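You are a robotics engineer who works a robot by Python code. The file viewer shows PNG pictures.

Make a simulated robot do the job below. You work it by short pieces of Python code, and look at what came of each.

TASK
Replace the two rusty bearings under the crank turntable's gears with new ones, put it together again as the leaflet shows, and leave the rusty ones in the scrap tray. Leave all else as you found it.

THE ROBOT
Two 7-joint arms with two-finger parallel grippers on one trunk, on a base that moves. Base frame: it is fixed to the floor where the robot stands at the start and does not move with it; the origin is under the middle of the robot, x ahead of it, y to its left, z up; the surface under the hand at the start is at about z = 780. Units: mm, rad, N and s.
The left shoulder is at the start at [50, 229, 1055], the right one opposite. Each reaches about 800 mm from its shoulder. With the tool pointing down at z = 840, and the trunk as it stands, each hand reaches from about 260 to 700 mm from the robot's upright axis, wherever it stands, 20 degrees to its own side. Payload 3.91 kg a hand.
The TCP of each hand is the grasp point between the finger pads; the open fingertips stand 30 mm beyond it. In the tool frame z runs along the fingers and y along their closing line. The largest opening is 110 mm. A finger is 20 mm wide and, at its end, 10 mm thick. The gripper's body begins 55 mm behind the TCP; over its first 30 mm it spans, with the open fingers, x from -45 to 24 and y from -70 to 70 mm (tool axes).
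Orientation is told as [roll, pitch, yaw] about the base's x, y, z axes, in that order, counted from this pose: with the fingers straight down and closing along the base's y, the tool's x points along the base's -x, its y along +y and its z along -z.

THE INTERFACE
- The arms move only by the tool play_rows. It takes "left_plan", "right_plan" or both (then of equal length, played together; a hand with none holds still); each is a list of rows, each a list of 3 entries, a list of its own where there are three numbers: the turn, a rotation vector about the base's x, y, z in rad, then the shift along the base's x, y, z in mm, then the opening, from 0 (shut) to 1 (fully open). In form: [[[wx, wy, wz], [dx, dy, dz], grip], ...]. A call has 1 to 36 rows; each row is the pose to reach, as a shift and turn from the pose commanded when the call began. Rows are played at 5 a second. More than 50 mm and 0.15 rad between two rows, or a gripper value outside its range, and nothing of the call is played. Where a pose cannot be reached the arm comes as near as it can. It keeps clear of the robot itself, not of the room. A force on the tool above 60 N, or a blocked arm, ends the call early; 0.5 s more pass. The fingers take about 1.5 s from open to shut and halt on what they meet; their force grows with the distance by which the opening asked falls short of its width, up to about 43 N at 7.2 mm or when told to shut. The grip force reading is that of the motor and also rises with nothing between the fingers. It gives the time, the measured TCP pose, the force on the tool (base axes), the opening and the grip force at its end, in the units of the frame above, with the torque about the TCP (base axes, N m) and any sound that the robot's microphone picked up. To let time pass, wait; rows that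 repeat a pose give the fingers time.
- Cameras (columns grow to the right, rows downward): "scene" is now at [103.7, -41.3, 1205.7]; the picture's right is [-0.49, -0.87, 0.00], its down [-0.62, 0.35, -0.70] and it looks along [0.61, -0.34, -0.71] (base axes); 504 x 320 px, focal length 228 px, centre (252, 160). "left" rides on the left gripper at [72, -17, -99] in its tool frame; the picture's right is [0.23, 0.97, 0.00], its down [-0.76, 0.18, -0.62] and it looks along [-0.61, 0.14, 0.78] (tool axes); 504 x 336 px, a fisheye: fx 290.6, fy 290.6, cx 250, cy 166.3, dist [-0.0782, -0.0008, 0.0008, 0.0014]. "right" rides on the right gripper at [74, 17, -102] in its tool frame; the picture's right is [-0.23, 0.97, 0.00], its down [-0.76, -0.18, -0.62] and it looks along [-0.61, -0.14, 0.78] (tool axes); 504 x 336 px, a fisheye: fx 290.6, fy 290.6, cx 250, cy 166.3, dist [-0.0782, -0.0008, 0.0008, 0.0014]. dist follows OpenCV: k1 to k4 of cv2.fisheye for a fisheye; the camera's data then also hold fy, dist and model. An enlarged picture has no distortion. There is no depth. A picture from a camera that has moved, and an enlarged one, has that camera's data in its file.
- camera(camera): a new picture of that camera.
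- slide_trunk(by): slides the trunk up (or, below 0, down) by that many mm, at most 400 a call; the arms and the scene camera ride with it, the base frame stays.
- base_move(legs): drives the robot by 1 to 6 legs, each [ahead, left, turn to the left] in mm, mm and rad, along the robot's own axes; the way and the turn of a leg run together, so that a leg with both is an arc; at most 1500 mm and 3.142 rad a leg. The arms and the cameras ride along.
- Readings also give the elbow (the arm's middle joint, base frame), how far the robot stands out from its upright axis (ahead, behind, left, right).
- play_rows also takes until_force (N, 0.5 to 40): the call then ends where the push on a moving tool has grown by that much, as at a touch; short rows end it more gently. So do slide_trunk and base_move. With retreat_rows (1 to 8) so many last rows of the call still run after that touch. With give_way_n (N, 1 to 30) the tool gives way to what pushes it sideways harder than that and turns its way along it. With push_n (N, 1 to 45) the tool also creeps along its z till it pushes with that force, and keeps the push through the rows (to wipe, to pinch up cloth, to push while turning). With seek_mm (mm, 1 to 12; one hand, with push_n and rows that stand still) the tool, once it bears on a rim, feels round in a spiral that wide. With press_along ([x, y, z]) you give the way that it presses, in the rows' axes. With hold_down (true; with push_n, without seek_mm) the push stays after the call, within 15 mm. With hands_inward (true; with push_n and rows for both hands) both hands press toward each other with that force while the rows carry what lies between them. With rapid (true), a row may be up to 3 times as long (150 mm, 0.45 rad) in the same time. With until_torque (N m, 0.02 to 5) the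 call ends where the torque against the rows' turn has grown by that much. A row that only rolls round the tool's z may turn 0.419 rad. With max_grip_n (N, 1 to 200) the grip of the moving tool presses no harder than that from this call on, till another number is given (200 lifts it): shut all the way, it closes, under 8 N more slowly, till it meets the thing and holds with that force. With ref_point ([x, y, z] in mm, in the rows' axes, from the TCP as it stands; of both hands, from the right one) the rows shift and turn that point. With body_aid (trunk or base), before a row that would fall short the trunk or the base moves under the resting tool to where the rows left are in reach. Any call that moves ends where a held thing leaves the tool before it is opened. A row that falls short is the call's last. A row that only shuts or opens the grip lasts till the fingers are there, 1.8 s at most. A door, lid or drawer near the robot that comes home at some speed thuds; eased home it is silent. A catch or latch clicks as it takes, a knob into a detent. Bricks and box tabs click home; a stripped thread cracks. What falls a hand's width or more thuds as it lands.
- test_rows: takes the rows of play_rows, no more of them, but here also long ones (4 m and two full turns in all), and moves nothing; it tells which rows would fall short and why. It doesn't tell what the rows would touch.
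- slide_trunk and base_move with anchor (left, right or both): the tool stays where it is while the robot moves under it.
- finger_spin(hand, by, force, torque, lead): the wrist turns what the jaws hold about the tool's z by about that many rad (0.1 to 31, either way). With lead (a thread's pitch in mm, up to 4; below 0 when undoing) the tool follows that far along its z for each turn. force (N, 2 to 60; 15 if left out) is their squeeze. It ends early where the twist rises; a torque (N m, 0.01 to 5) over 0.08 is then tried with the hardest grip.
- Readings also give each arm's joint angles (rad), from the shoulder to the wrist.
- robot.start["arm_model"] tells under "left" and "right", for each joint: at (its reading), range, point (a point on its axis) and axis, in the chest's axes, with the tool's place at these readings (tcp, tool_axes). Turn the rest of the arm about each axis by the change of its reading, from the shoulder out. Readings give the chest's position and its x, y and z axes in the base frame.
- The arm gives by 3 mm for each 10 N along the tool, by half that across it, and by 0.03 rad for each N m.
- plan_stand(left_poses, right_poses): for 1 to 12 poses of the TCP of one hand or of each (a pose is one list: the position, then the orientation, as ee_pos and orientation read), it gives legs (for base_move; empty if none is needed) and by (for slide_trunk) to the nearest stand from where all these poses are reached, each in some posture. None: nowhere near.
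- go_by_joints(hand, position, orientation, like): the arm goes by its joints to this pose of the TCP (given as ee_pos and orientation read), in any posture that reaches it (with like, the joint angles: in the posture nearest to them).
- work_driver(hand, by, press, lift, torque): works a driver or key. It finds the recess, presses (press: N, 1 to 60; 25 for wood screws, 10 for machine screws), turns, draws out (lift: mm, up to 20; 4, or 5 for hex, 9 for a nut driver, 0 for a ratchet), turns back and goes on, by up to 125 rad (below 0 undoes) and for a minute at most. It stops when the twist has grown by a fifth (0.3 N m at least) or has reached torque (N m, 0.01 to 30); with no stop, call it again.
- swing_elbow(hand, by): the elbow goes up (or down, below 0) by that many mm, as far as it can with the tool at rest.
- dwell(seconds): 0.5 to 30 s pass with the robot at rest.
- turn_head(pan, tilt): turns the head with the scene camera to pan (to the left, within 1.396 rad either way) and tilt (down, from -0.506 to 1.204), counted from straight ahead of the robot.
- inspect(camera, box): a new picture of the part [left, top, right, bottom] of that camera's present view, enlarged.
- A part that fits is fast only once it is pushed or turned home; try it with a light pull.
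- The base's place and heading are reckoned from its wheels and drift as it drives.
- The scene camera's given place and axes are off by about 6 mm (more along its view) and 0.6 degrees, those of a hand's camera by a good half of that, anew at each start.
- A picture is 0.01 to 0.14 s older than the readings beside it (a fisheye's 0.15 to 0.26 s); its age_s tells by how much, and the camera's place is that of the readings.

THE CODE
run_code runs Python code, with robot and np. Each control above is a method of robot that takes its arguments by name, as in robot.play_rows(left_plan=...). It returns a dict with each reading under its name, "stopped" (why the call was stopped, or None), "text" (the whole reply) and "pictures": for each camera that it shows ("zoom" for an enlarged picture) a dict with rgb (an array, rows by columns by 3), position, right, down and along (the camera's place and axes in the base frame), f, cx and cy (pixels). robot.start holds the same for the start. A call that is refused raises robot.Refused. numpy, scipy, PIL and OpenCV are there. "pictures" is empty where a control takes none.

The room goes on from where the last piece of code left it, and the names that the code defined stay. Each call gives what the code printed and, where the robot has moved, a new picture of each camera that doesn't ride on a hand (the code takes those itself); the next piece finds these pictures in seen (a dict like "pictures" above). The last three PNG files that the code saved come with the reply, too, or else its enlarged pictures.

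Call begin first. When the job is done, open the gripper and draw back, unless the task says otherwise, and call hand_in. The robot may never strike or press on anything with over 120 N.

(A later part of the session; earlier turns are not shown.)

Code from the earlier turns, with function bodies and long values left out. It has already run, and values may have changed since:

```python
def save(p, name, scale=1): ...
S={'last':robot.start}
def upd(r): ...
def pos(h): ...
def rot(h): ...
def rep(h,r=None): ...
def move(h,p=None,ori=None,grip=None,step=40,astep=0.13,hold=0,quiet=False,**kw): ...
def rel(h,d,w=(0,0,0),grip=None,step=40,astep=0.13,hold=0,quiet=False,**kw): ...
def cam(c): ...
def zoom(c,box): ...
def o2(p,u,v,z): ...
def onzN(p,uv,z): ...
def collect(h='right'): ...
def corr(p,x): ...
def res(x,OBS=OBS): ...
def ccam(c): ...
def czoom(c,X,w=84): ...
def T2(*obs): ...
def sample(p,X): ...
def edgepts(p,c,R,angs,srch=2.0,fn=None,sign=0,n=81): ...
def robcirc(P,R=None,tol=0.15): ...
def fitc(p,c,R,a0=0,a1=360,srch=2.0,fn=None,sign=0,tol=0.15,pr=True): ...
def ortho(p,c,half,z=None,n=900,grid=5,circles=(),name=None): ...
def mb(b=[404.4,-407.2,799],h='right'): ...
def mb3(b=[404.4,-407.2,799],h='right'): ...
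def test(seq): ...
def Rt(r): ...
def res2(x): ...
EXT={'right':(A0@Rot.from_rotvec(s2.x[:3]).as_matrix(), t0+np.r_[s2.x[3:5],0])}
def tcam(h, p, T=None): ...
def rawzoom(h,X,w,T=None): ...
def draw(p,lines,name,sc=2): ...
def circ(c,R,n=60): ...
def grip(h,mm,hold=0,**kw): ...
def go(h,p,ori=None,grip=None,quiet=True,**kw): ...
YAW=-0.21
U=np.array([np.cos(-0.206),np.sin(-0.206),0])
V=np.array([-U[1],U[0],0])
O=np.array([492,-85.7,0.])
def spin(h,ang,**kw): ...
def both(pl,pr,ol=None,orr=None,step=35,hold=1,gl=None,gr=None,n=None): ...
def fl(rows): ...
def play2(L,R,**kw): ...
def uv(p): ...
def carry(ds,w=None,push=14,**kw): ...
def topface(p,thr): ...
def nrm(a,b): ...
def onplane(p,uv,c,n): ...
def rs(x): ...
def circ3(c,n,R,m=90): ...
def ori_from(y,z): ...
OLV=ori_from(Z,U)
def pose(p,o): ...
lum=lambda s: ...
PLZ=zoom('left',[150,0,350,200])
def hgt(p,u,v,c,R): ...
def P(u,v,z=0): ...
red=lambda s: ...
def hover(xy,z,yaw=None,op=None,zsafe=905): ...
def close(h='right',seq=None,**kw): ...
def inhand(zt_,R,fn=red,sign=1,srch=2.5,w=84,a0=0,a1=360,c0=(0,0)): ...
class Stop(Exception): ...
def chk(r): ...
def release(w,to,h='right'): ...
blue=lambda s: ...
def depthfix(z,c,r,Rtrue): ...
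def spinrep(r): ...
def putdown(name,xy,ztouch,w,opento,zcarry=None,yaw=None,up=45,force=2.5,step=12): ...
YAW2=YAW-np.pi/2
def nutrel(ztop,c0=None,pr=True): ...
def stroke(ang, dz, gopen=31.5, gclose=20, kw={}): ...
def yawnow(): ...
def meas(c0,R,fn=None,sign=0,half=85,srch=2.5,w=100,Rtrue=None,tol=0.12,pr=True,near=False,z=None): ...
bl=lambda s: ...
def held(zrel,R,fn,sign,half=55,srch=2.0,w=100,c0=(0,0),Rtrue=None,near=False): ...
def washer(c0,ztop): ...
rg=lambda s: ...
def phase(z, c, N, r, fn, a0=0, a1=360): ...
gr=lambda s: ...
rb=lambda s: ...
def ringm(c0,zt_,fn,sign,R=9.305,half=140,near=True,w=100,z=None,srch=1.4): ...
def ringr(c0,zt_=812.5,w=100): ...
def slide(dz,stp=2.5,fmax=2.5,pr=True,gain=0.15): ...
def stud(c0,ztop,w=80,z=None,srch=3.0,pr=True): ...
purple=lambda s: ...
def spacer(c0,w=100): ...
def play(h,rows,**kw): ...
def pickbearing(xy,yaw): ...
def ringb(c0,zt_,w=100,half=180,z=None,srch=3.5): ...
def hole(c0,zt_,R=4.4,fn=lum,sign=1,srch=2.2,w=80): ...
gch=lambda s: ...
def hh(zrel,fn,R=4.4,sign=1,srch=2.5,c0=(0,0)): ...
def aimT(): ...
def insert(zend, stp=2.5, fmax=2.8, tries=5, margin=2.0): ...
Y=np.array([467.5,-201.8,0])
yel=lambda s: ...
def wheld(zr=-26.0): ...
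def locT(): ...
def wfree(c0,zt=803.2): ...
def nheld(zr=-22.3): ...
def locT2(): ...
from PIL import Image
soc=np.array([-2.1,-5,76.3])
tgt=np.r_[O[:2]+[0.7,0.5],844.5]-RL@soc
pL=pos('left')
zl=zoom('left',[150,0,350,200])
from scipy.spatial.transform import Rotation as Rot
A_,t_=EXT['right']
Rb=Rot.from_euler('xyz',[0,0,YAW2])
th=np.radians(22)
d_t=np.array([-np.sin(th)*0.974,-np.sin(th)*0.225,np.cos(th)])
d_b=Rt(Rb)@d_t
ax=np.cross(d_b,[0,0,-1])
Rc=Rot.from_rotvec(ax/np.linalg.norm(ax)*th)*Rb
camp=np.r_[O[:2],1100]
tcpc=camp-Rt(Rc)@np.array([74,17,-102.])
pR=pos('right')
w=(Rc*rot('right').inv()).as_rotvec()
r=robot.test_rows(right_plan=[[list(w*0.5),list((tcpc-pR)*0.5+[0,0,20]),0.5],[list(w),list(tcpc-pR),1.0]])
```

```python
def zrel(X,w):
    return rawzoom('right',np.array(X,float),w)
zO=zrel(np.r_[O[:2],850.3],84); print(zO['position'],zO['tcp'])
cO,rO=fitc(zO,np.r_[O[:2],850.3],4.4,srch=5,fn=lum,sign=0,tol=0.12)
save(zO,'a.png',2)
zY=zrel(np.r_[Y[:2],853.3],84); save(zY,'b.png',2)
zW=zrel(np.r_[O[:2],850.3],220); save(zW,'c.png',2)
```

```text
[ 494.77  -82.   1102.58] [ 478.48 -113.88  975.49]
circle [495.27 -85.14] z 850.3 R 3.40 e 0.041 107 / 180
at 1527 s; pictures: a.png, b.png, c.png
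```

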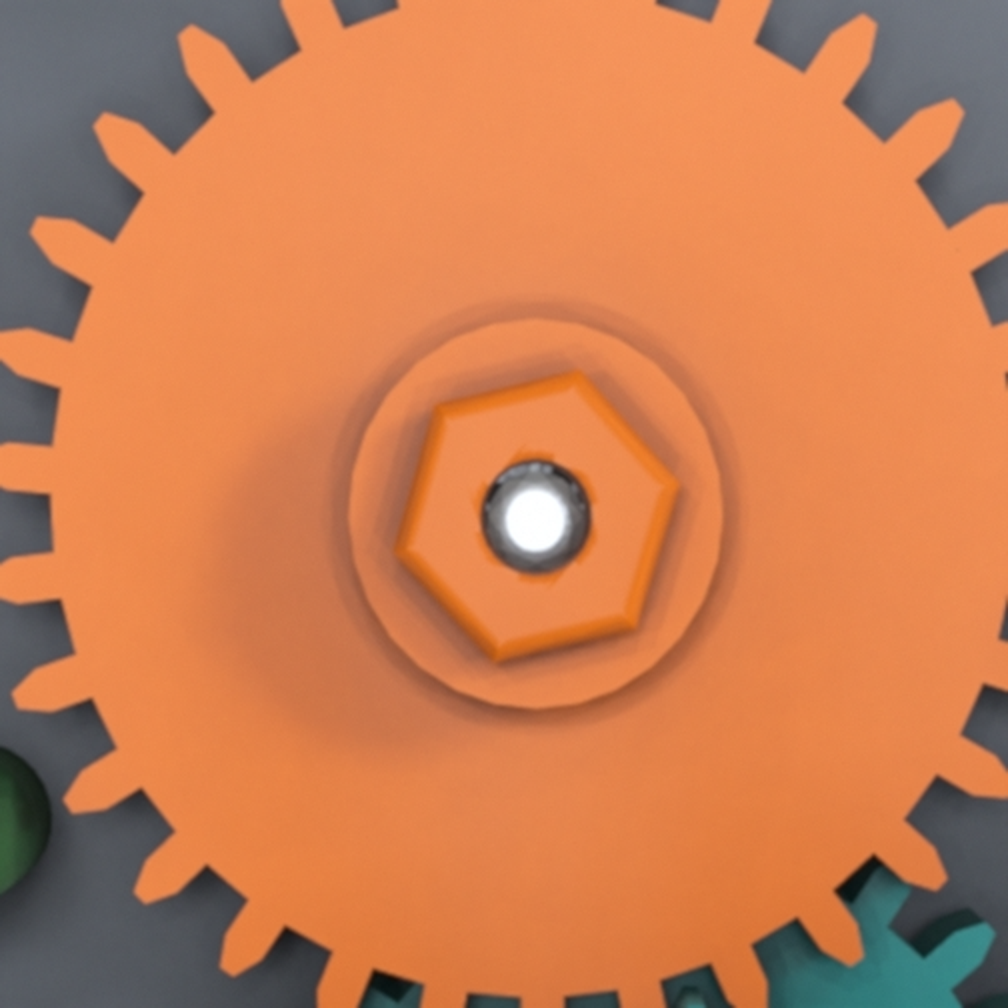

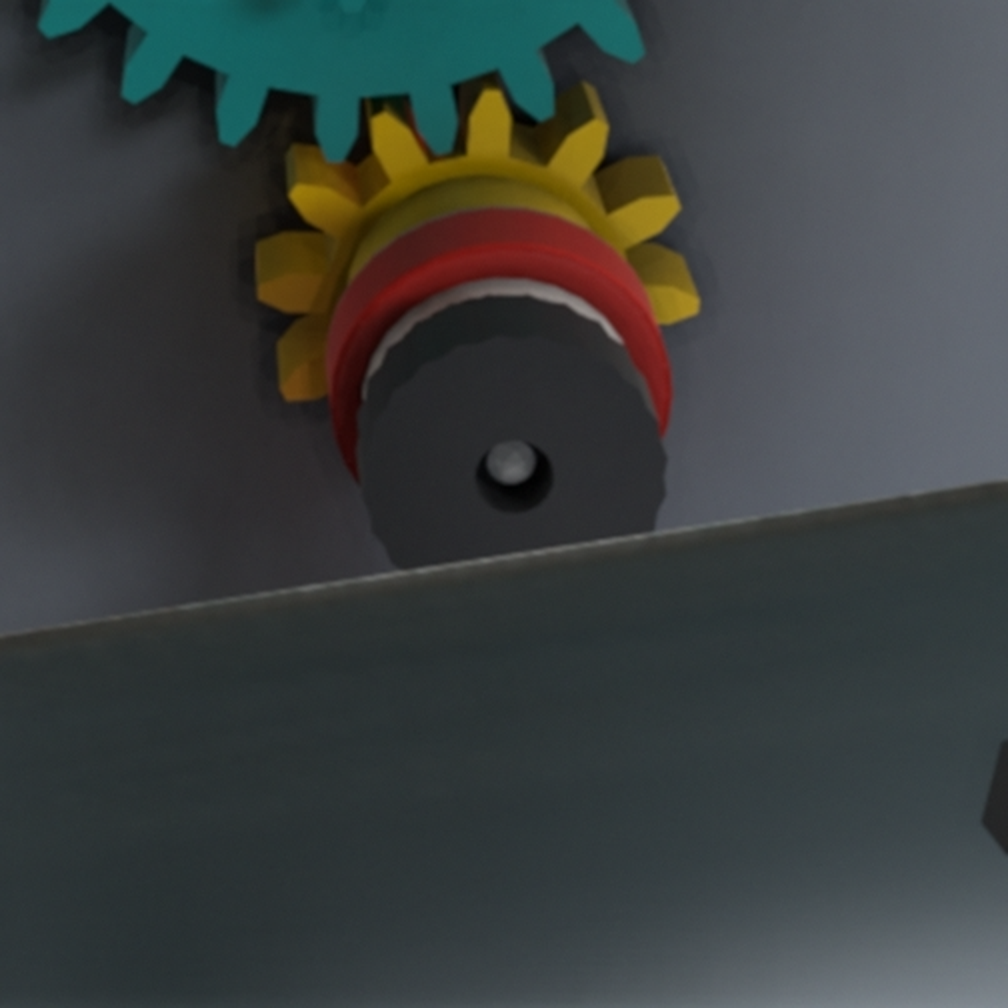

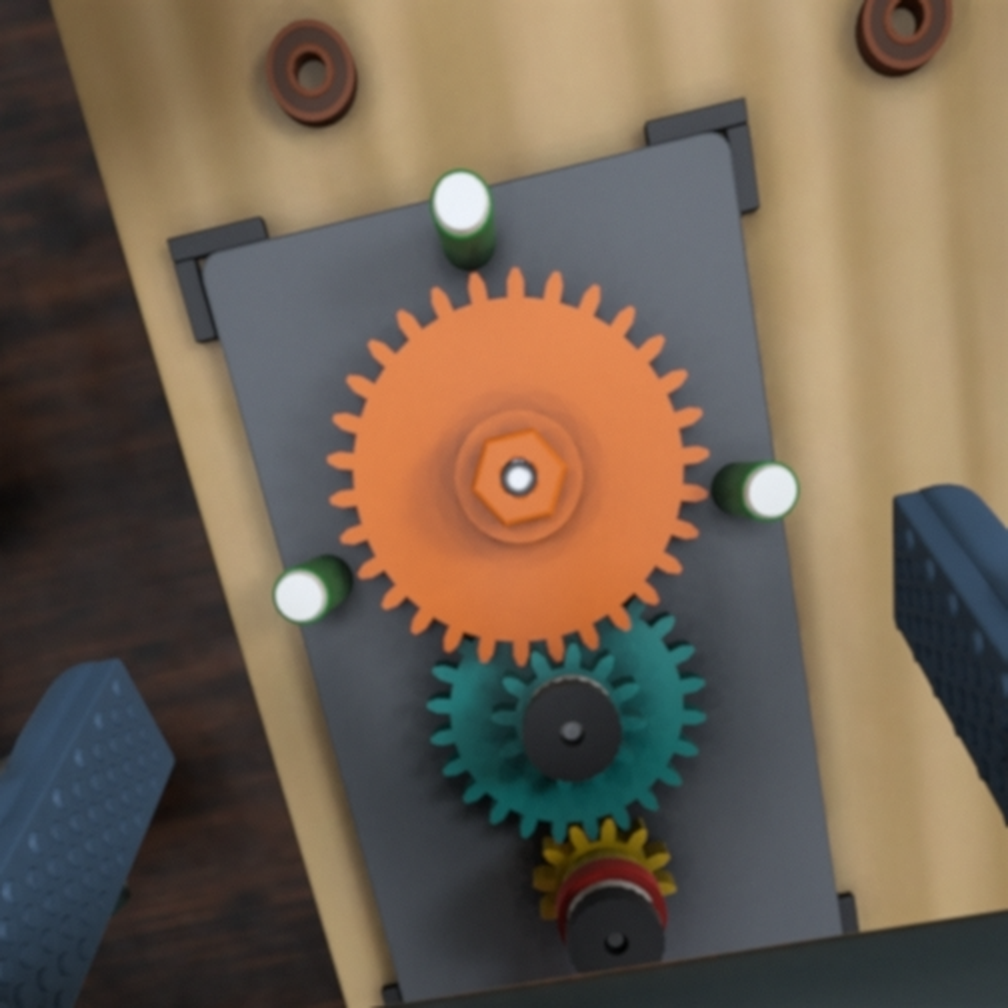

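```python
cs=[(579,369),(681,485),(636,628),(497,664),(394,553),(436,406)]
X=np.array([o2(zO,u,v,849.3) for u,v in cs]); cH=X.mean(0)
an=np.degrees(np.arctan2(X[:,1]-cH[1],X[:,0]-cH[0])); hexh=np.mean(((an+11.8+30)%60-30)-11.8); print(cH,an,np.linalg.norm(X[:,:2]-cH[:2],axis=1),hexh)
cO,rO=fitc(zO,cH+[0,0,1],4.4,srch=0.6,fn=lambda s:s[:,0]-s[:,2],sign=1,tol=0.12)
dY,zY=stud(o2(zY,511,461,850),850.0,w=84,srch=1.0); refY=zY['c'].copy(); print('O-Y',cH-refY)
POST=[o2(zW,u,v,846) for u,v in [(461,201),(773,490),(301,595)]]
for q in POST: print(q,(q-cH)@U,(q-cH)@V)
for u,v in [(52,0),(345,1005)]:
    q=o2(zW,u,v,792); print('edge',(q-cH)@U,(q-cH)@V)
RL=Rt(OLV); tgt=np.r_[cH[:2],844.5]-RL@soc; print(tgt)
pL=pos('left'); print(uv(pL),uv(tgt))
```

```text
[494.55 -85.78 849.3 ] [  49.31  -11.83  -71.26 -130.51  168.55  108.62] [11.65 11.59 11.49 11.62 11.62 11.56] -11.186111772742338
circle [494.49 -85.59] z 850.3000000000001 R 4.33 e 0.031 180 / 180
stud [ 469.28 -202.19  850.  ] R 2.01 sc -34.9 rel [  -9.2   -88.31 -125.49]
O-Y [ 25.27 116.4   -0.7 ]
[507.1  -27.72 846.  ] 0.40293769729033285 59.39832852956924
[ 547.83 -113.06  846.  ] 57.732778152863716 -15.80113704617839
[435.4  -88.75 846.  ] -57.29481445622813 -15.000097744987162
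edge -88.99760594067595 137.4344159844455
edge -92.30089109038292 -150.9395402934525
[420.3  -68.12 849.5 ]
[-155.69  162.29  949.8 ] [-73.78   2.54 849.5 ]
at 1527 s; pictures: 2063_zoom.png
```

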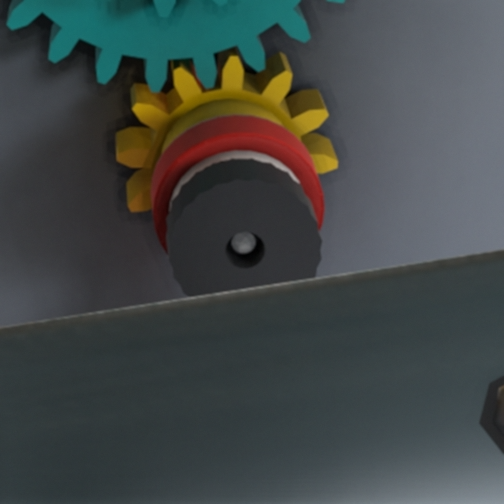

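```python
def hexfit(z,c,ztop=849.5):
    # radial edge of the dark chamfer's outer line -> heading by 6th harmonic of the gear-colour profile
    ang=np.radians(np.arange(0,360,1.)); e=np.c_[np.cos(ang),np.sin(ang),0*ang]
    best=[]
    for h in np.arange(-30,30,0.25):
        a=(np.degrees(ang)-h)%60-30
        rr=9.6/np.cos(np.radians(a))
        s=sample(z,np.r_[c[:2],ztop]+e*rr[:,None]); best.append(np.nanmean(s[:,2]))
    hs=np.arange(-30,30,0.25); b=np.array(best); i=np.argmin(b)
    wgt=np.maximum(0,(b.min()+0.4*(b.max()-b.min()))-b); return (hs*wgt).sum()/wgt.sum()
print(hexfit(zO,cH))
for k in range(3):
    r=robot.dwell(seconds=3); upd(r)
    z1=zrel(np.r_[O[:2],850.3],84); c1,r1=fitc(z1,cH+[0,0,1],4.4,srch=1.6,fn=lambda s:s[:,0]-s[:,2],sign=1,tol=0.12,pr=False); print(c1,hexfit(z1,c1))
save(z1,'a.png',2)
```

```text
-11.641555175942585
[494.24 -85.79 850.3 ] -11.74674618082586
[494.24 -85.78 850.3 ] -11.668562932034348
[494.22 -85.79 850.3 ] -11.662267916975225
at 1536 s; pictures: scene, a.png
```

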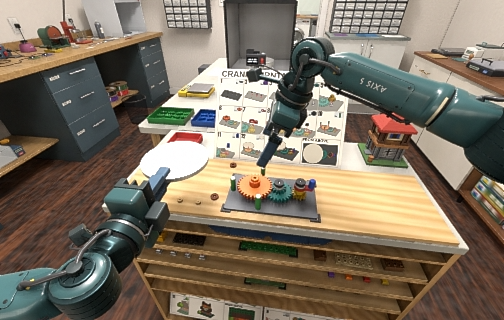

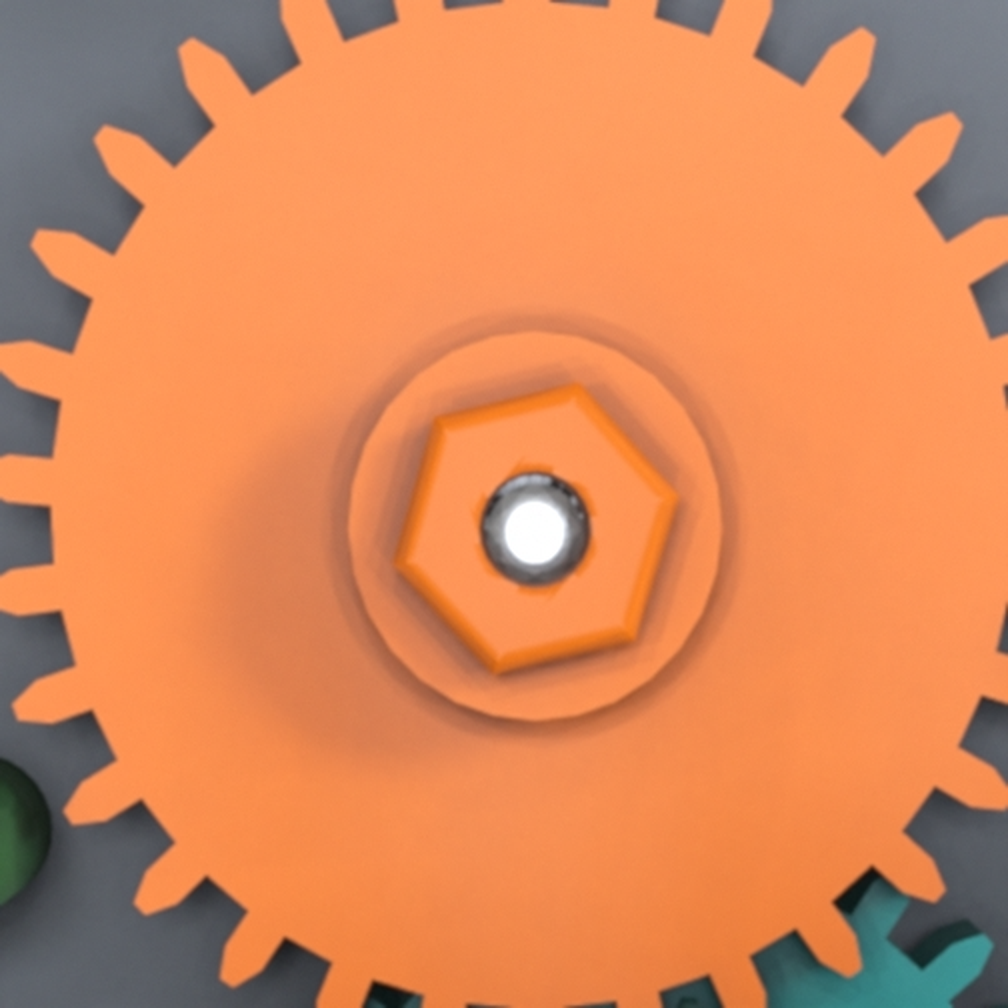

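```python
cH=np.array([494.3,-85.8,850.3])
dY,zY=stud(refY,850.0,w=84,srch=2.0); refY=zY['c'].copy(); OY=c1-refY; print(OY)
OPL=Rot.from_rotvec([0,0,np.radians(-11.7-3.9+11.8)])*OLV
RL=Rt(OPL); tgt=np.r_[cH[:2],844.5]-RL@soc; print(tgt,RL)
eu=OPL.as_euler('xyz')
a1=tgt+160*V-20*U+[0,0,45]
chk(move('left',a1,eu,step=10,astep=0.05))
chk(move('left',tgt+[0,0,35],eu,step=10,astep=0.05,hold=3))
print(S['last']['left_joint angles'],S['last']['left_elbow'])
p=cam('right'); save(p,'b.png',2)
pl=cam('left'); save(pl,'c.png',2)
```

```text
stud [ 471.11 -200.03  850.  ] R 1.91 sc -12.2 rel [  -7.36  -86.18 -125.53]
[ 23.11 114.25   0.3 ]
[421.38 -63.26 849.5 ] [[ 0.27  0.    0.96]
 [ 0.96  0.   -0.27]
 [ 0.    1.   -0.  ]]
left t 1537.7 pos [434.2, 96.0, 895.1] ori [1.571, -0.001, -1.843] F [0.6, 0.1, 0.0] T [0.03, 0.07, 0.01] open 9.2 gf 43.1 stop None
left t 1541.7 pos [421.2, -62.1, 885.1] ori [1.571, -0.001, -1.843] F [0.8, 0.8, -1.7] T [0.04, 0.06, 0.0] open 9.2 gf 43.1 stop None
[0.967, 0.393, -1.559, 1.916, -0.606, -1.25, 0.017] [209.5, 286.8, 903.8]
at 1542 s; pictures: scene, b.png, c.png
```

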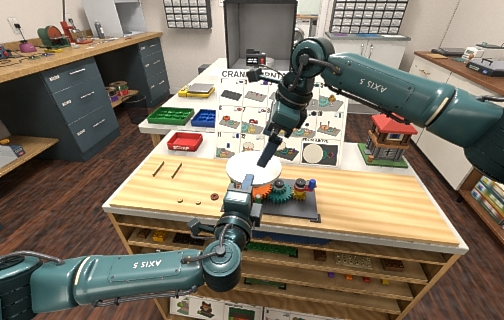

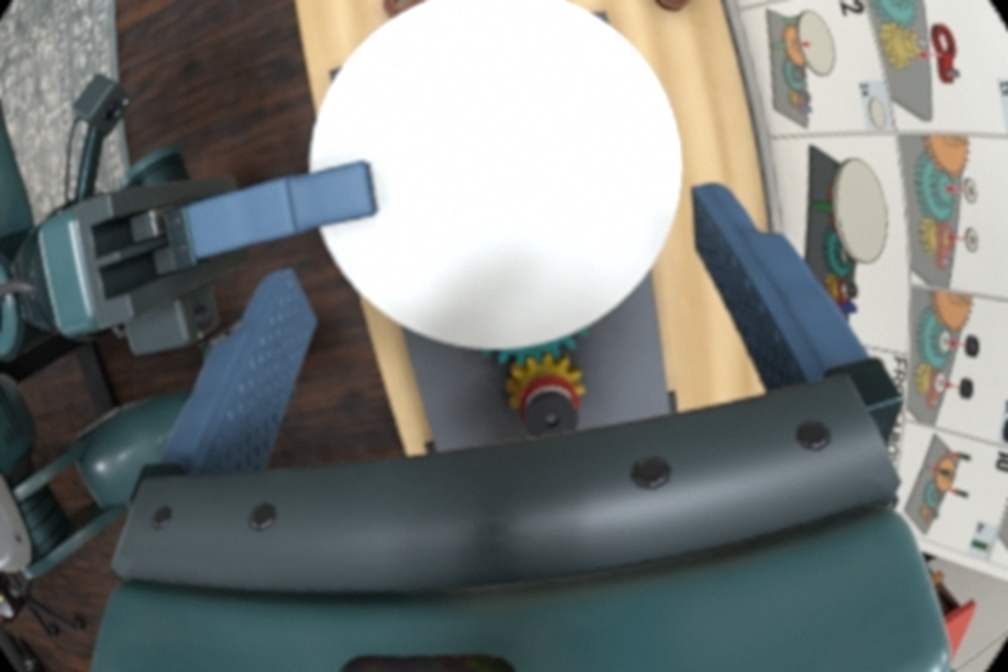

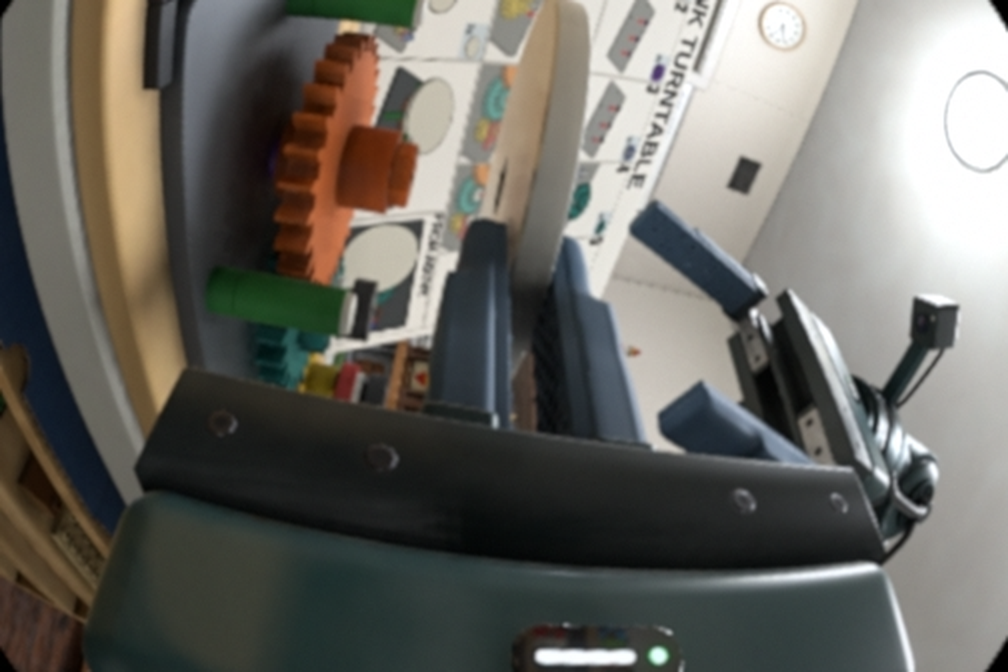

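```python
import cv2
zYref=zY
def refshift():
    z=zrel(np.r_[Y[:2]+[2,0],853.3],84)
    # sample both on the same world grid at nut-top height and register
    g=np.arange(-16,16.01,0.1); GX,GY=np.meshgrid(g,np.arange(-5,16.01,0.1))
    Pw=np.c_[469.3+GX.ravel(),-202.2+GY.ravel(),np.full(GX.size,850.)]
    a=np.nan_to_num(sample(zYref,Pw)).reshape(*GX.shape,3).astype(np.float32)
    b=np.nan_to_num(sample(z,Pw)).reshape(*GX.shape,3).astype(np.float32)
    m=30; res=cv2.matchTemplate(b,a[m:-m,m:-m],cv2.TM_CCOEFF_NORMED); _,mx,_,loc=cv2.minMaxLoc(res)
    return np.array([loc[0]-m,loc[1]-m])*0.1,mx
def platter(zt):
    z=zrel(np.r_[cH[:2],zt],200)
    ang=np.radians(np.r_[np.arange(-150,50,1.),np.arange(105,145,1.)])
    Pn=edgepts(z,np.r_[cH[:2],zt],71,ang,5.0,fn=lambda s:s.min(1),sign=-1)
    cc,R_,e,inl=robcirc(Pn,71,0.25)
    s,mx=refshift()
    print('platter',cc,'R %.2f n %d/%d e %.2f'%(R_,inl.sum(),len(Pn),e),'ref shift',s,'%.2f'%mx,'err (hex-platter)',c1[:2]+s-cc)
    return c1[:2]+s-cc,z,R_
e,z,R_=platter(pos('left')[2]+5); save(z,'a.png',2)
```

```text
platter [493.94 -82.66] R 70.30 n 240/240 e 0.05 ref shift [-0.1  0. ] 0.99 err (hex-platter) [ 0.18 -3.12]
at 1542 s; pictures: a.png
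```

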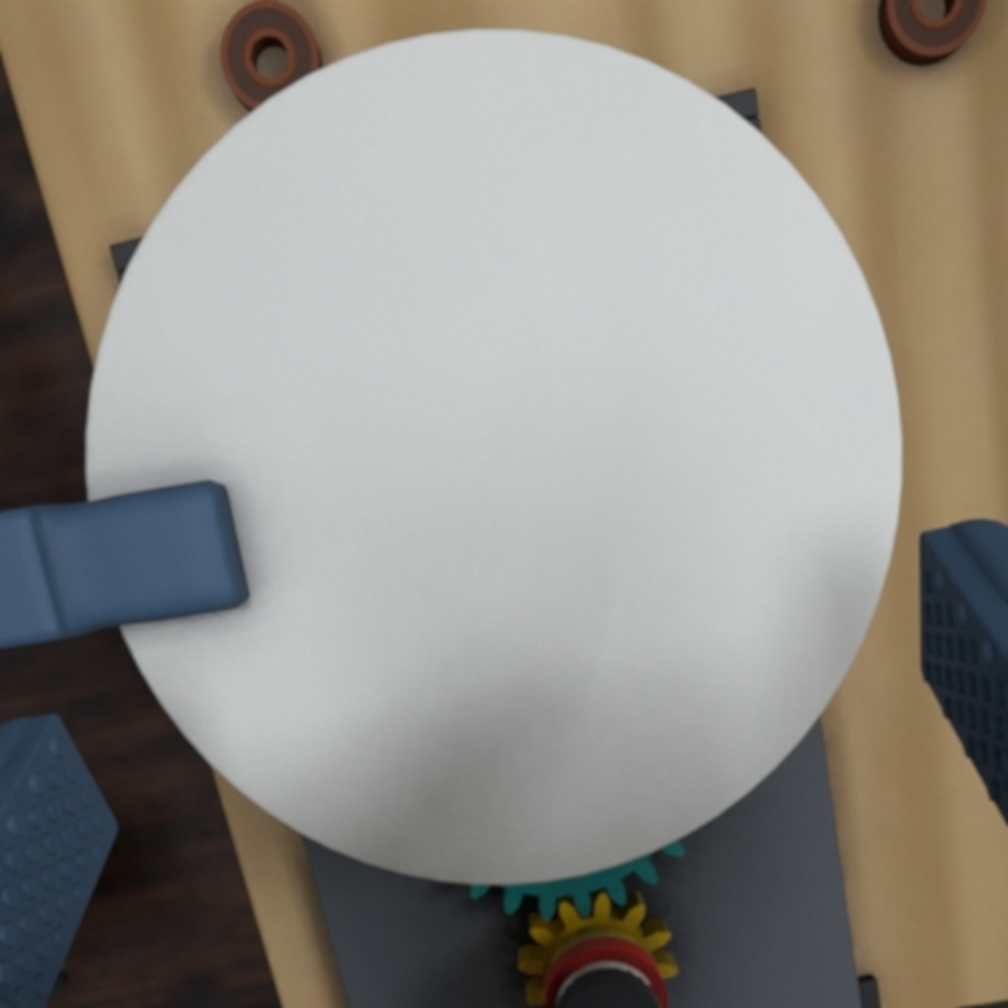

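```python
pc=np.array([493.94,-82.66])
for nm,(u,v),zz in [('tipL',(216,481),900),('tipR',(246,603),900),('backL',(38,507),901),('backR',(65,637),901),('farL',(0,511),907),('farR',(0,646),907),('edgeL',(88,500),900),('edgeR',(120,627),900)]:
    q=o2(z,u,v,zz)[:2]-pc; print(nm,'u %.1f v %.1f'%(q@U[:2],q@V[:2]))
q=POST[2][:2]-np.array([494.5,-85.7]); print('post',q@U[:2],q@V[:2])
cP,rP=fitc(zW,POST[2],7,srch=1.5,fn=lambda s:s[:,1]-s[:,0],sign=0,tol=0.2)
zl=zoom('left',[60,20,300,200]); save(zl,'c.png',2)
```

```text
tipL u -43.8 v 12.9
tipR u -44.6 v -7.1
backL u -73.3 v 15.3
backR u -75.8 v -5.8
farL u -77.2 v 15.6
farR u -84.5 v -4.6
edgeL u -65.3 v 14.6
edgeR u -66.6 v -6.3
post -57.22572119058907 -15.070625960548588
circle [434.61 -88.63] z 846.0 R 6.62 e 0.100 103 / 180
at 1542 s; pictures: c.png
```

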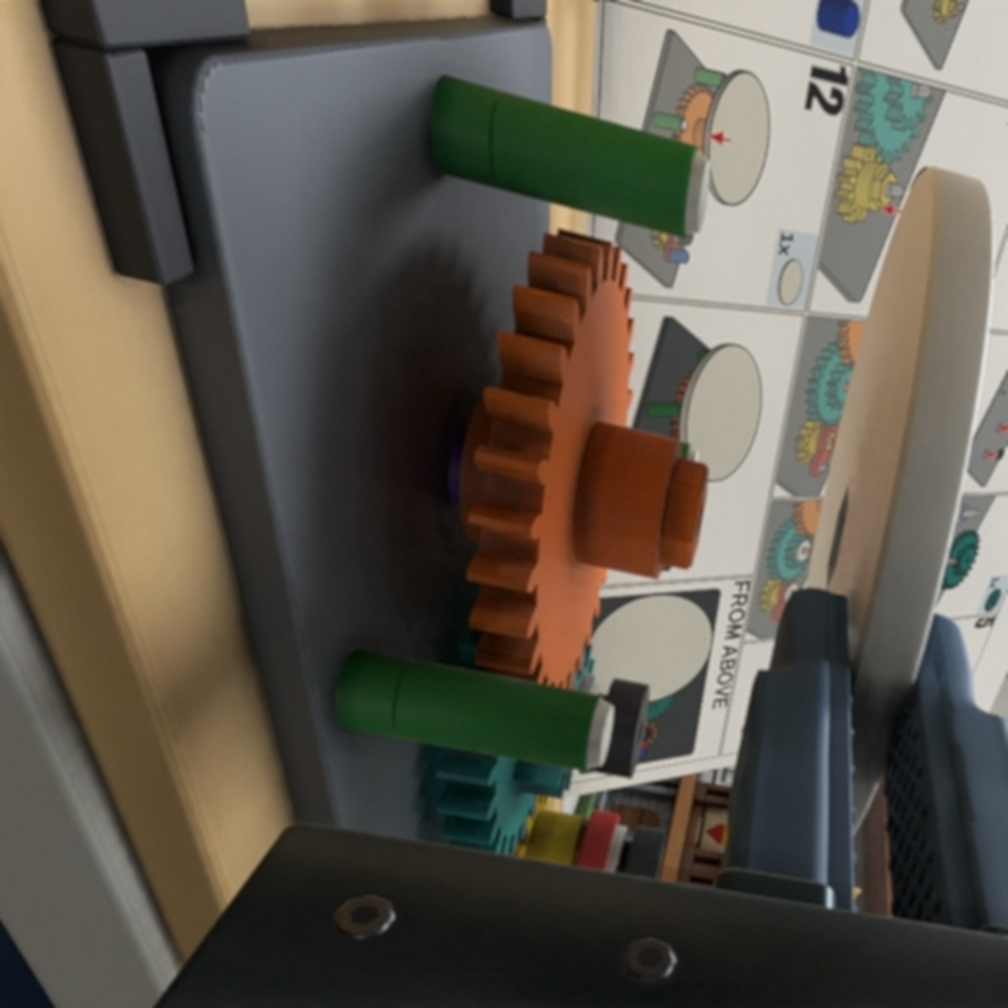

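```python
wz=np.radians(-2.0); arm=np.r_[pc-pos('left')[:2],0]; print(arm)
dd=arm-Rot.from_rotvec([0,0,wz]).apply(arm)+np.array([0.2,-3.1,-23]); print(dd)
r=rel('left',dd,w=(0,0,wz),step=3,hold=3); print(r['left_mean force'])
e,z,R_=platter(pos('left')[2]+5); save(z,'a.png',2)
zl=zoom('left',[150,20,300,170]); save(zl,'c.png',2)
```

```text
[ 72.74 -20.56   0.  ]
[  0.96  -0.57 -23.  ]
left t 1544.0 pos [423.1, -61.9, 861.2] ori [1.572, 0.002, -1.878] F [-0.8, 0.4, -1.7] T [0.02, 0.08, 0.02] open 9.2 gf 42.6 stop None
[-0.21, -0.31, -0.78]
platter [493.97 -85.07] R 70.39 n 240/240 e 0.06 ref shift [0.  0.1] 0.99 err (hex-platter) [ 0.25 -0.61]
at 1544 s; pictures: scene, a.png, c.png
```

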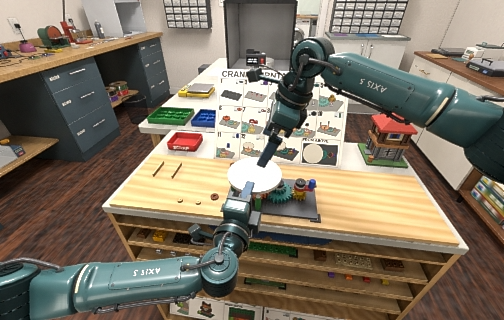

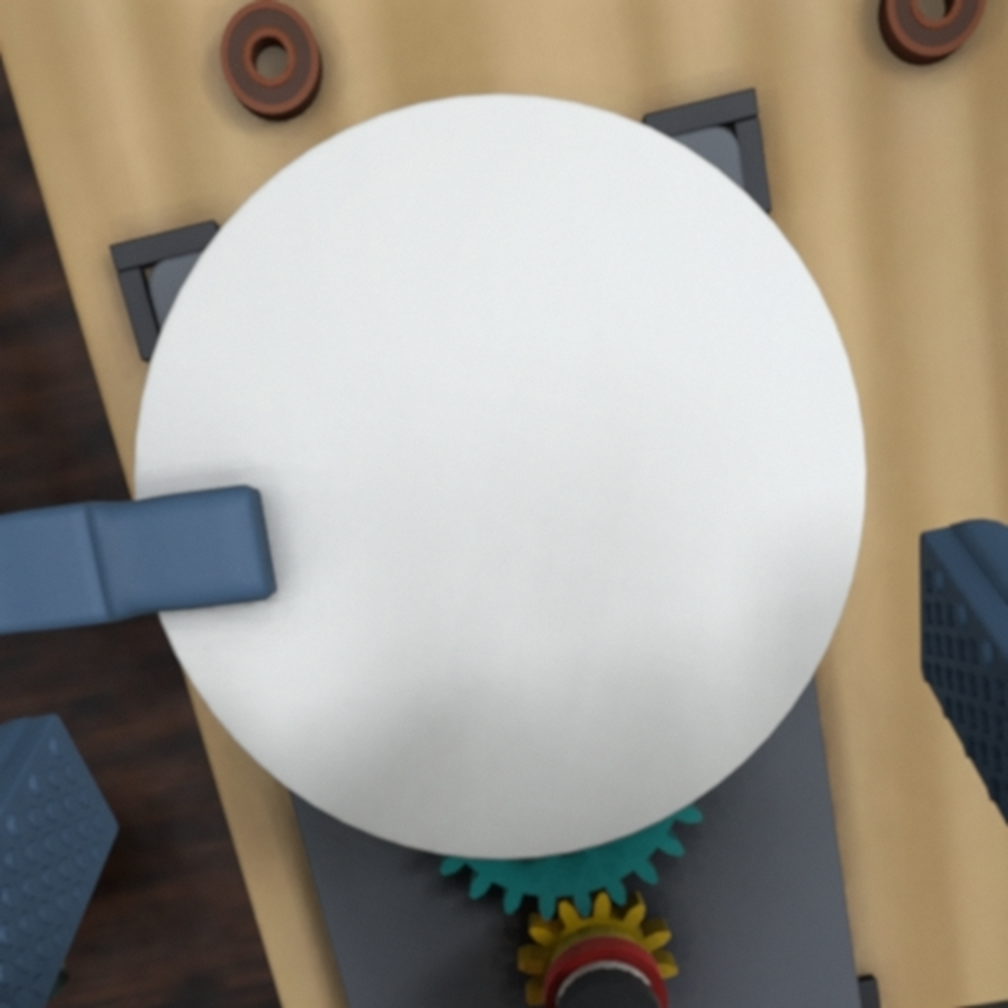

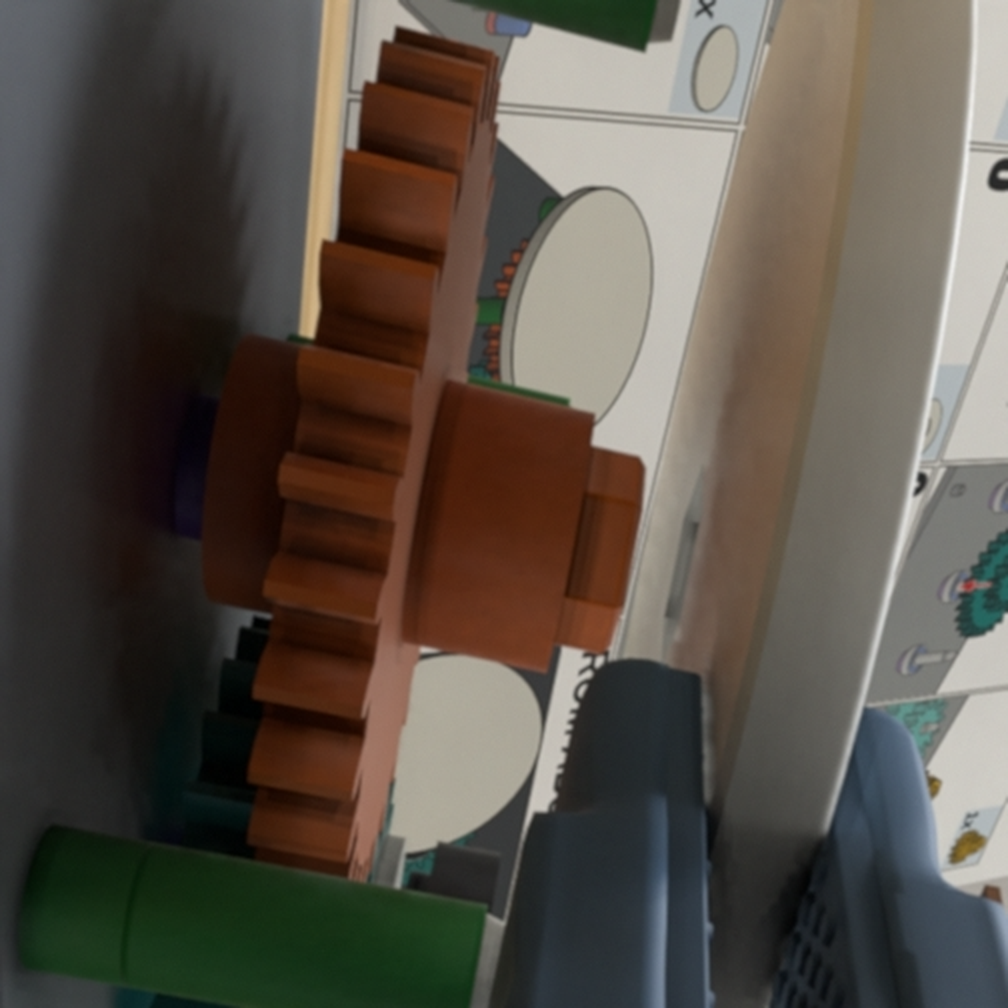

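```python
r=rel('left',(0.2,-0.55,-3),step=1.5,hold=3,quiet=True); print(r['left_ee_pos'],r['left_mean force'],r['left_wrist_torque'])
e,z,R_=platter(pos('left')[2]+5)
lat=np.where(np.abs(e)>0.35,e,0)
for k in range(4):
    r=rel('left',(lat[0],lat[1],-1.5),step=0.75,hold=3,quiet=True); F=np.array(r['left_mean force']); print(r['left_ee_pos'],F,r['left_wrist_torque'])
    e,z,R_=platter(pos('left')[2]+5); lat=np.where(np.abs(e)>0.5,e*0.7,0)
    if F[2]>1.0: break
zl=zoom('left',[150,20,300,170]); save(zl,'c.png',2)
```

```text
[421.5, -64.0, 859.8] [0.17, 0.2, -1.32] [0.02, 0.07, -0.03]
platter [494.13 -85.72] R 70.02 n 240/240 e 0.06 ref shift [-0.2  0.1] 1.00 err (hex-platter) [-0.11  0.04]
[423.0, -62.9, 858.5] [-0.23 -0.13 -0.87] [0.01, 0.07, -0.03]
platter [494.05 -86.74] R 70.02 n 240/240 e 0.06 ref shift [0. 0.] 1.00 err (hex-platter) [0.17 0.95]
[422.9, -62.3, 856.8] [-0.02  0.29 -1.01] [0.03, 0.07, 0.01]
platter [494.37 -84.41] R 70.08 n 240/240 e 0.06 ref shift [0.  0.1] 1.00 err (hex-platter) [-0.15 -1.27]
[423.5, -62.3, 852.2] [ 0.17  0.11 -0.68] [0.0, 0.05, 0.01]
platter [494.21 -85.71] R 70.64 n 240/240 e 0.06 ref shift [0.  0.1] 1.00 err (hex-platter) [0.01 0.02]
[423.5, -62.3, 851.9] [ 0.1  -0.03 -0.72] [0.03, 0.07, 0.03]
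platter [494.21 -85.78] R 70.64 n 240/240 e 0.06 ref shift [0.  0.1] 1.00 err (hex-platter) [0.01 0.1 ]
at 1550 s; pictures: scene, c.png
```

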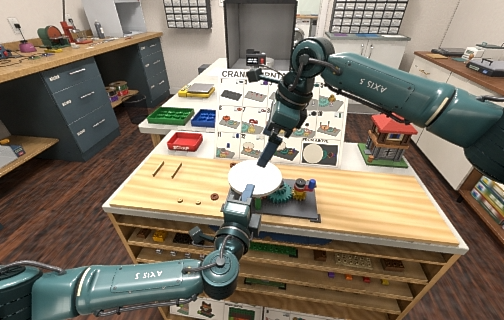

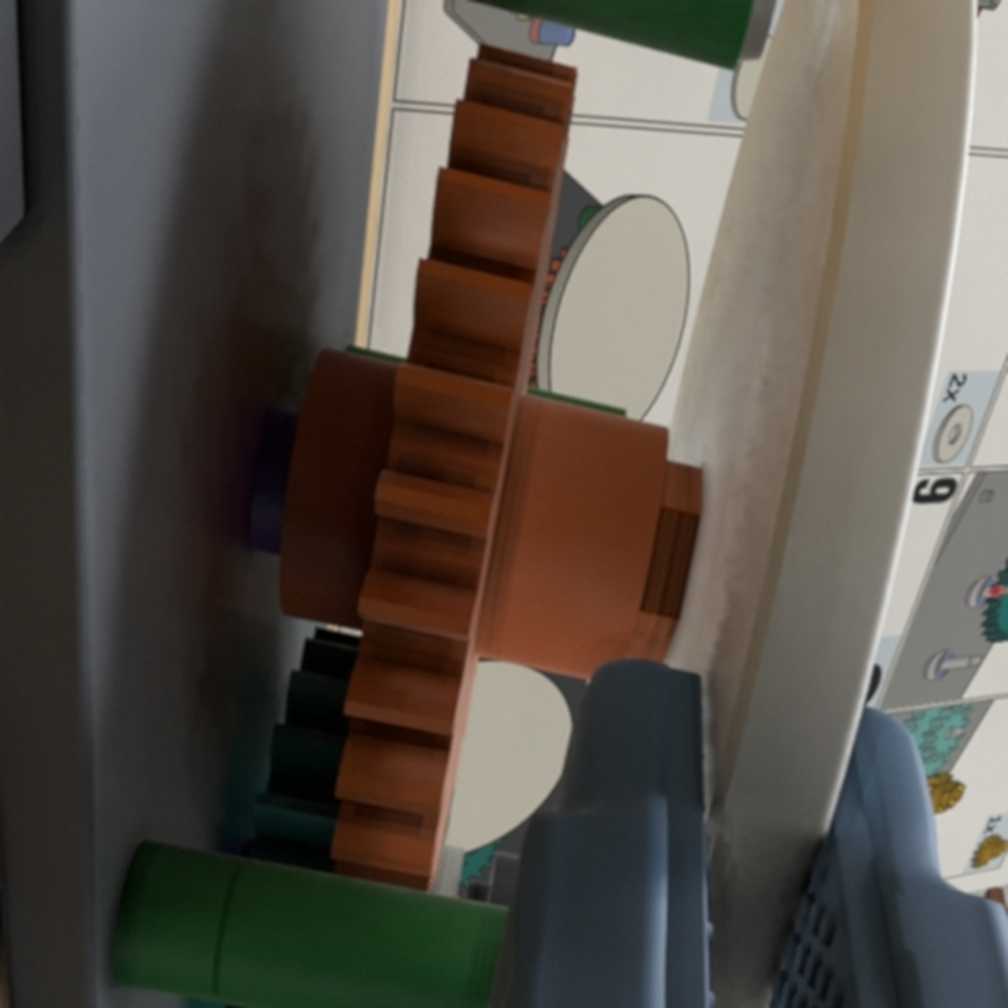

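```python
for k in range(5):
    r=rel('left',(0,0,-1.2),step=0.6,hold=3,quiet=True); F=np.array(r['left_mean force']); print(r['left_ee_pos'],F,r['left_wrist_torque'])
    if F[2]>0.6: break
e,z,R_=platter(854.5)
zl=zoom('left',[150,0,320,170]); save(zl,'c.png',2)
```

```text
[423.6, -63.3, 851.3] [ 0.32 -0.15 -1.12] [0.01, 0.08, 0.02]
[423.6, -63.3, 850.8] [-0.17  0.07 -0.88] [-0.01, 0.05, -0.02]
[422.9, -64.0, 849.7] [-0.09  0.16 -1.57] [0.01, 0.07, 0.01]
[422.9, -63.4, 847.7] [ 0.49  0.05 -0.19] [0.02, 0.0, -0.01]
[422.9, -63.5, 847.5] [0.06 0.49 1.9 ] [-0.04, -0.11, -0.04]
platter [493.53 -86.  ] R 69.92 n 240/240 e 0.06 ref shift [-0.1  0.1] 1.00 err (hex-platter) [0.59 0.32]
at 1556 s; pictures: scene, c.png
```

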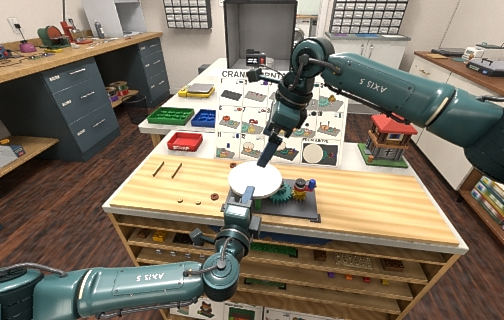

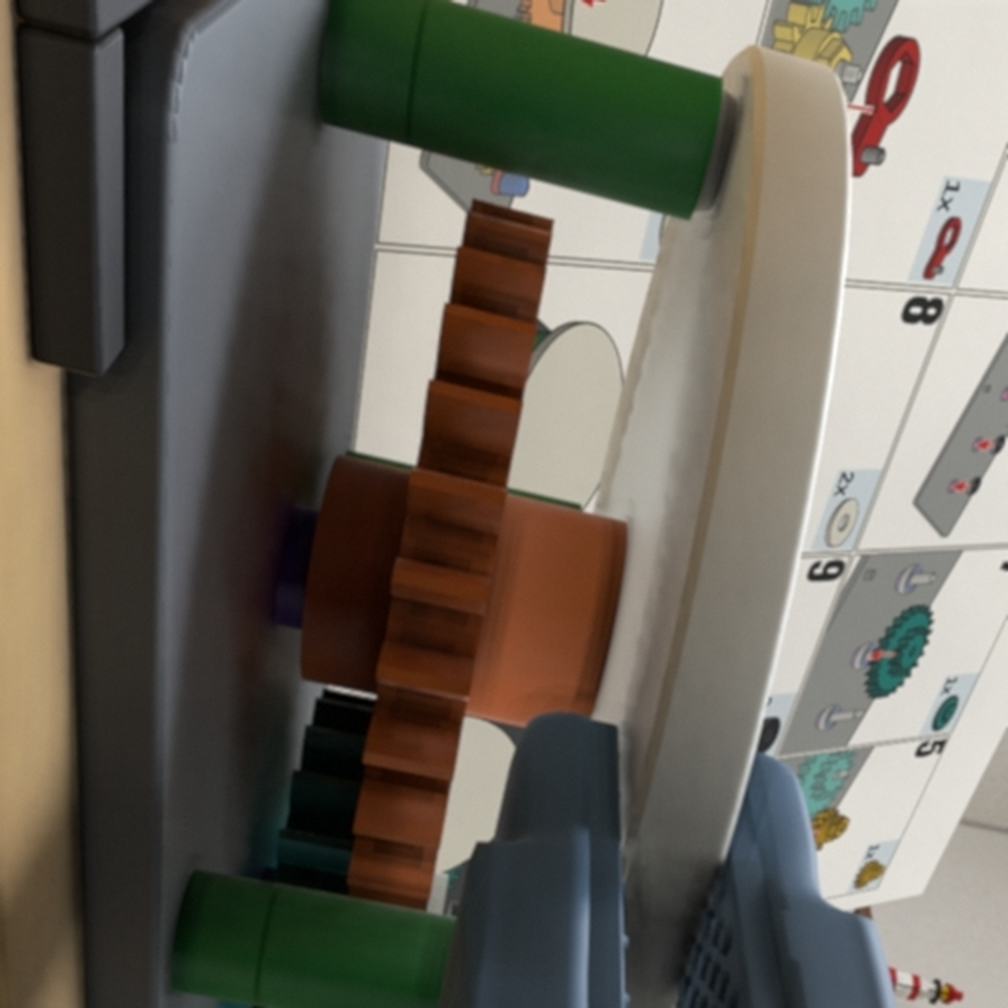

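```python
r=rel('left',(0,0,0.6),hold=2)
r=play('left',[[(0,0,0),(0,0,0),m/110] for m in (4,8,12,16,16,16)]); rep('left'); print(r.get('left_mean force'))
tz=Rt(rot('left'))[:,2]; tz[2]=0
r=rel('left',-tz*40+V*2,step=2.5,until_force=3); 
zl=zoom('left',[130,0,330,200]); save(zl,'c.png',2)
e,z,R_=platter(854.5); save(z,'a.png',2)
```

```text
left t 1556.3 pos [422.2, -64.0, 847.6] ori [1.576, 0.002, -1.875] F [0.6, 0.1, 0.6] T [0.02, -0.06, 0.04] open 9.2 gf 42.9 stop None
left t 1557.9 pos [422.1, -63.3, 847.8] ori [1.567, 0.001, -1.878] F [-0.7, -0.5, 0.2] T [-0.03, -0.01, 0.01] open 15.7 gf 0.1 stop None
[0.27, 0.25, 0.38]
left t 1561.7 pos [386.1, -48.8, 847.8] ori [1.567, 0.001, -1.878] F [-0.5, -0.1, 0.1] T [0.0, -0.01, 0.02] open 15.7 gf 0.1 stop None
platter [494.   -86.67] R 69.91 n 240/240 e 0.06 ref shift [-0.1  0.1] 1.00 err (hex-platter) [0.12 0.98]
at 1562 s; pictures: scene, c.png, a.png
```

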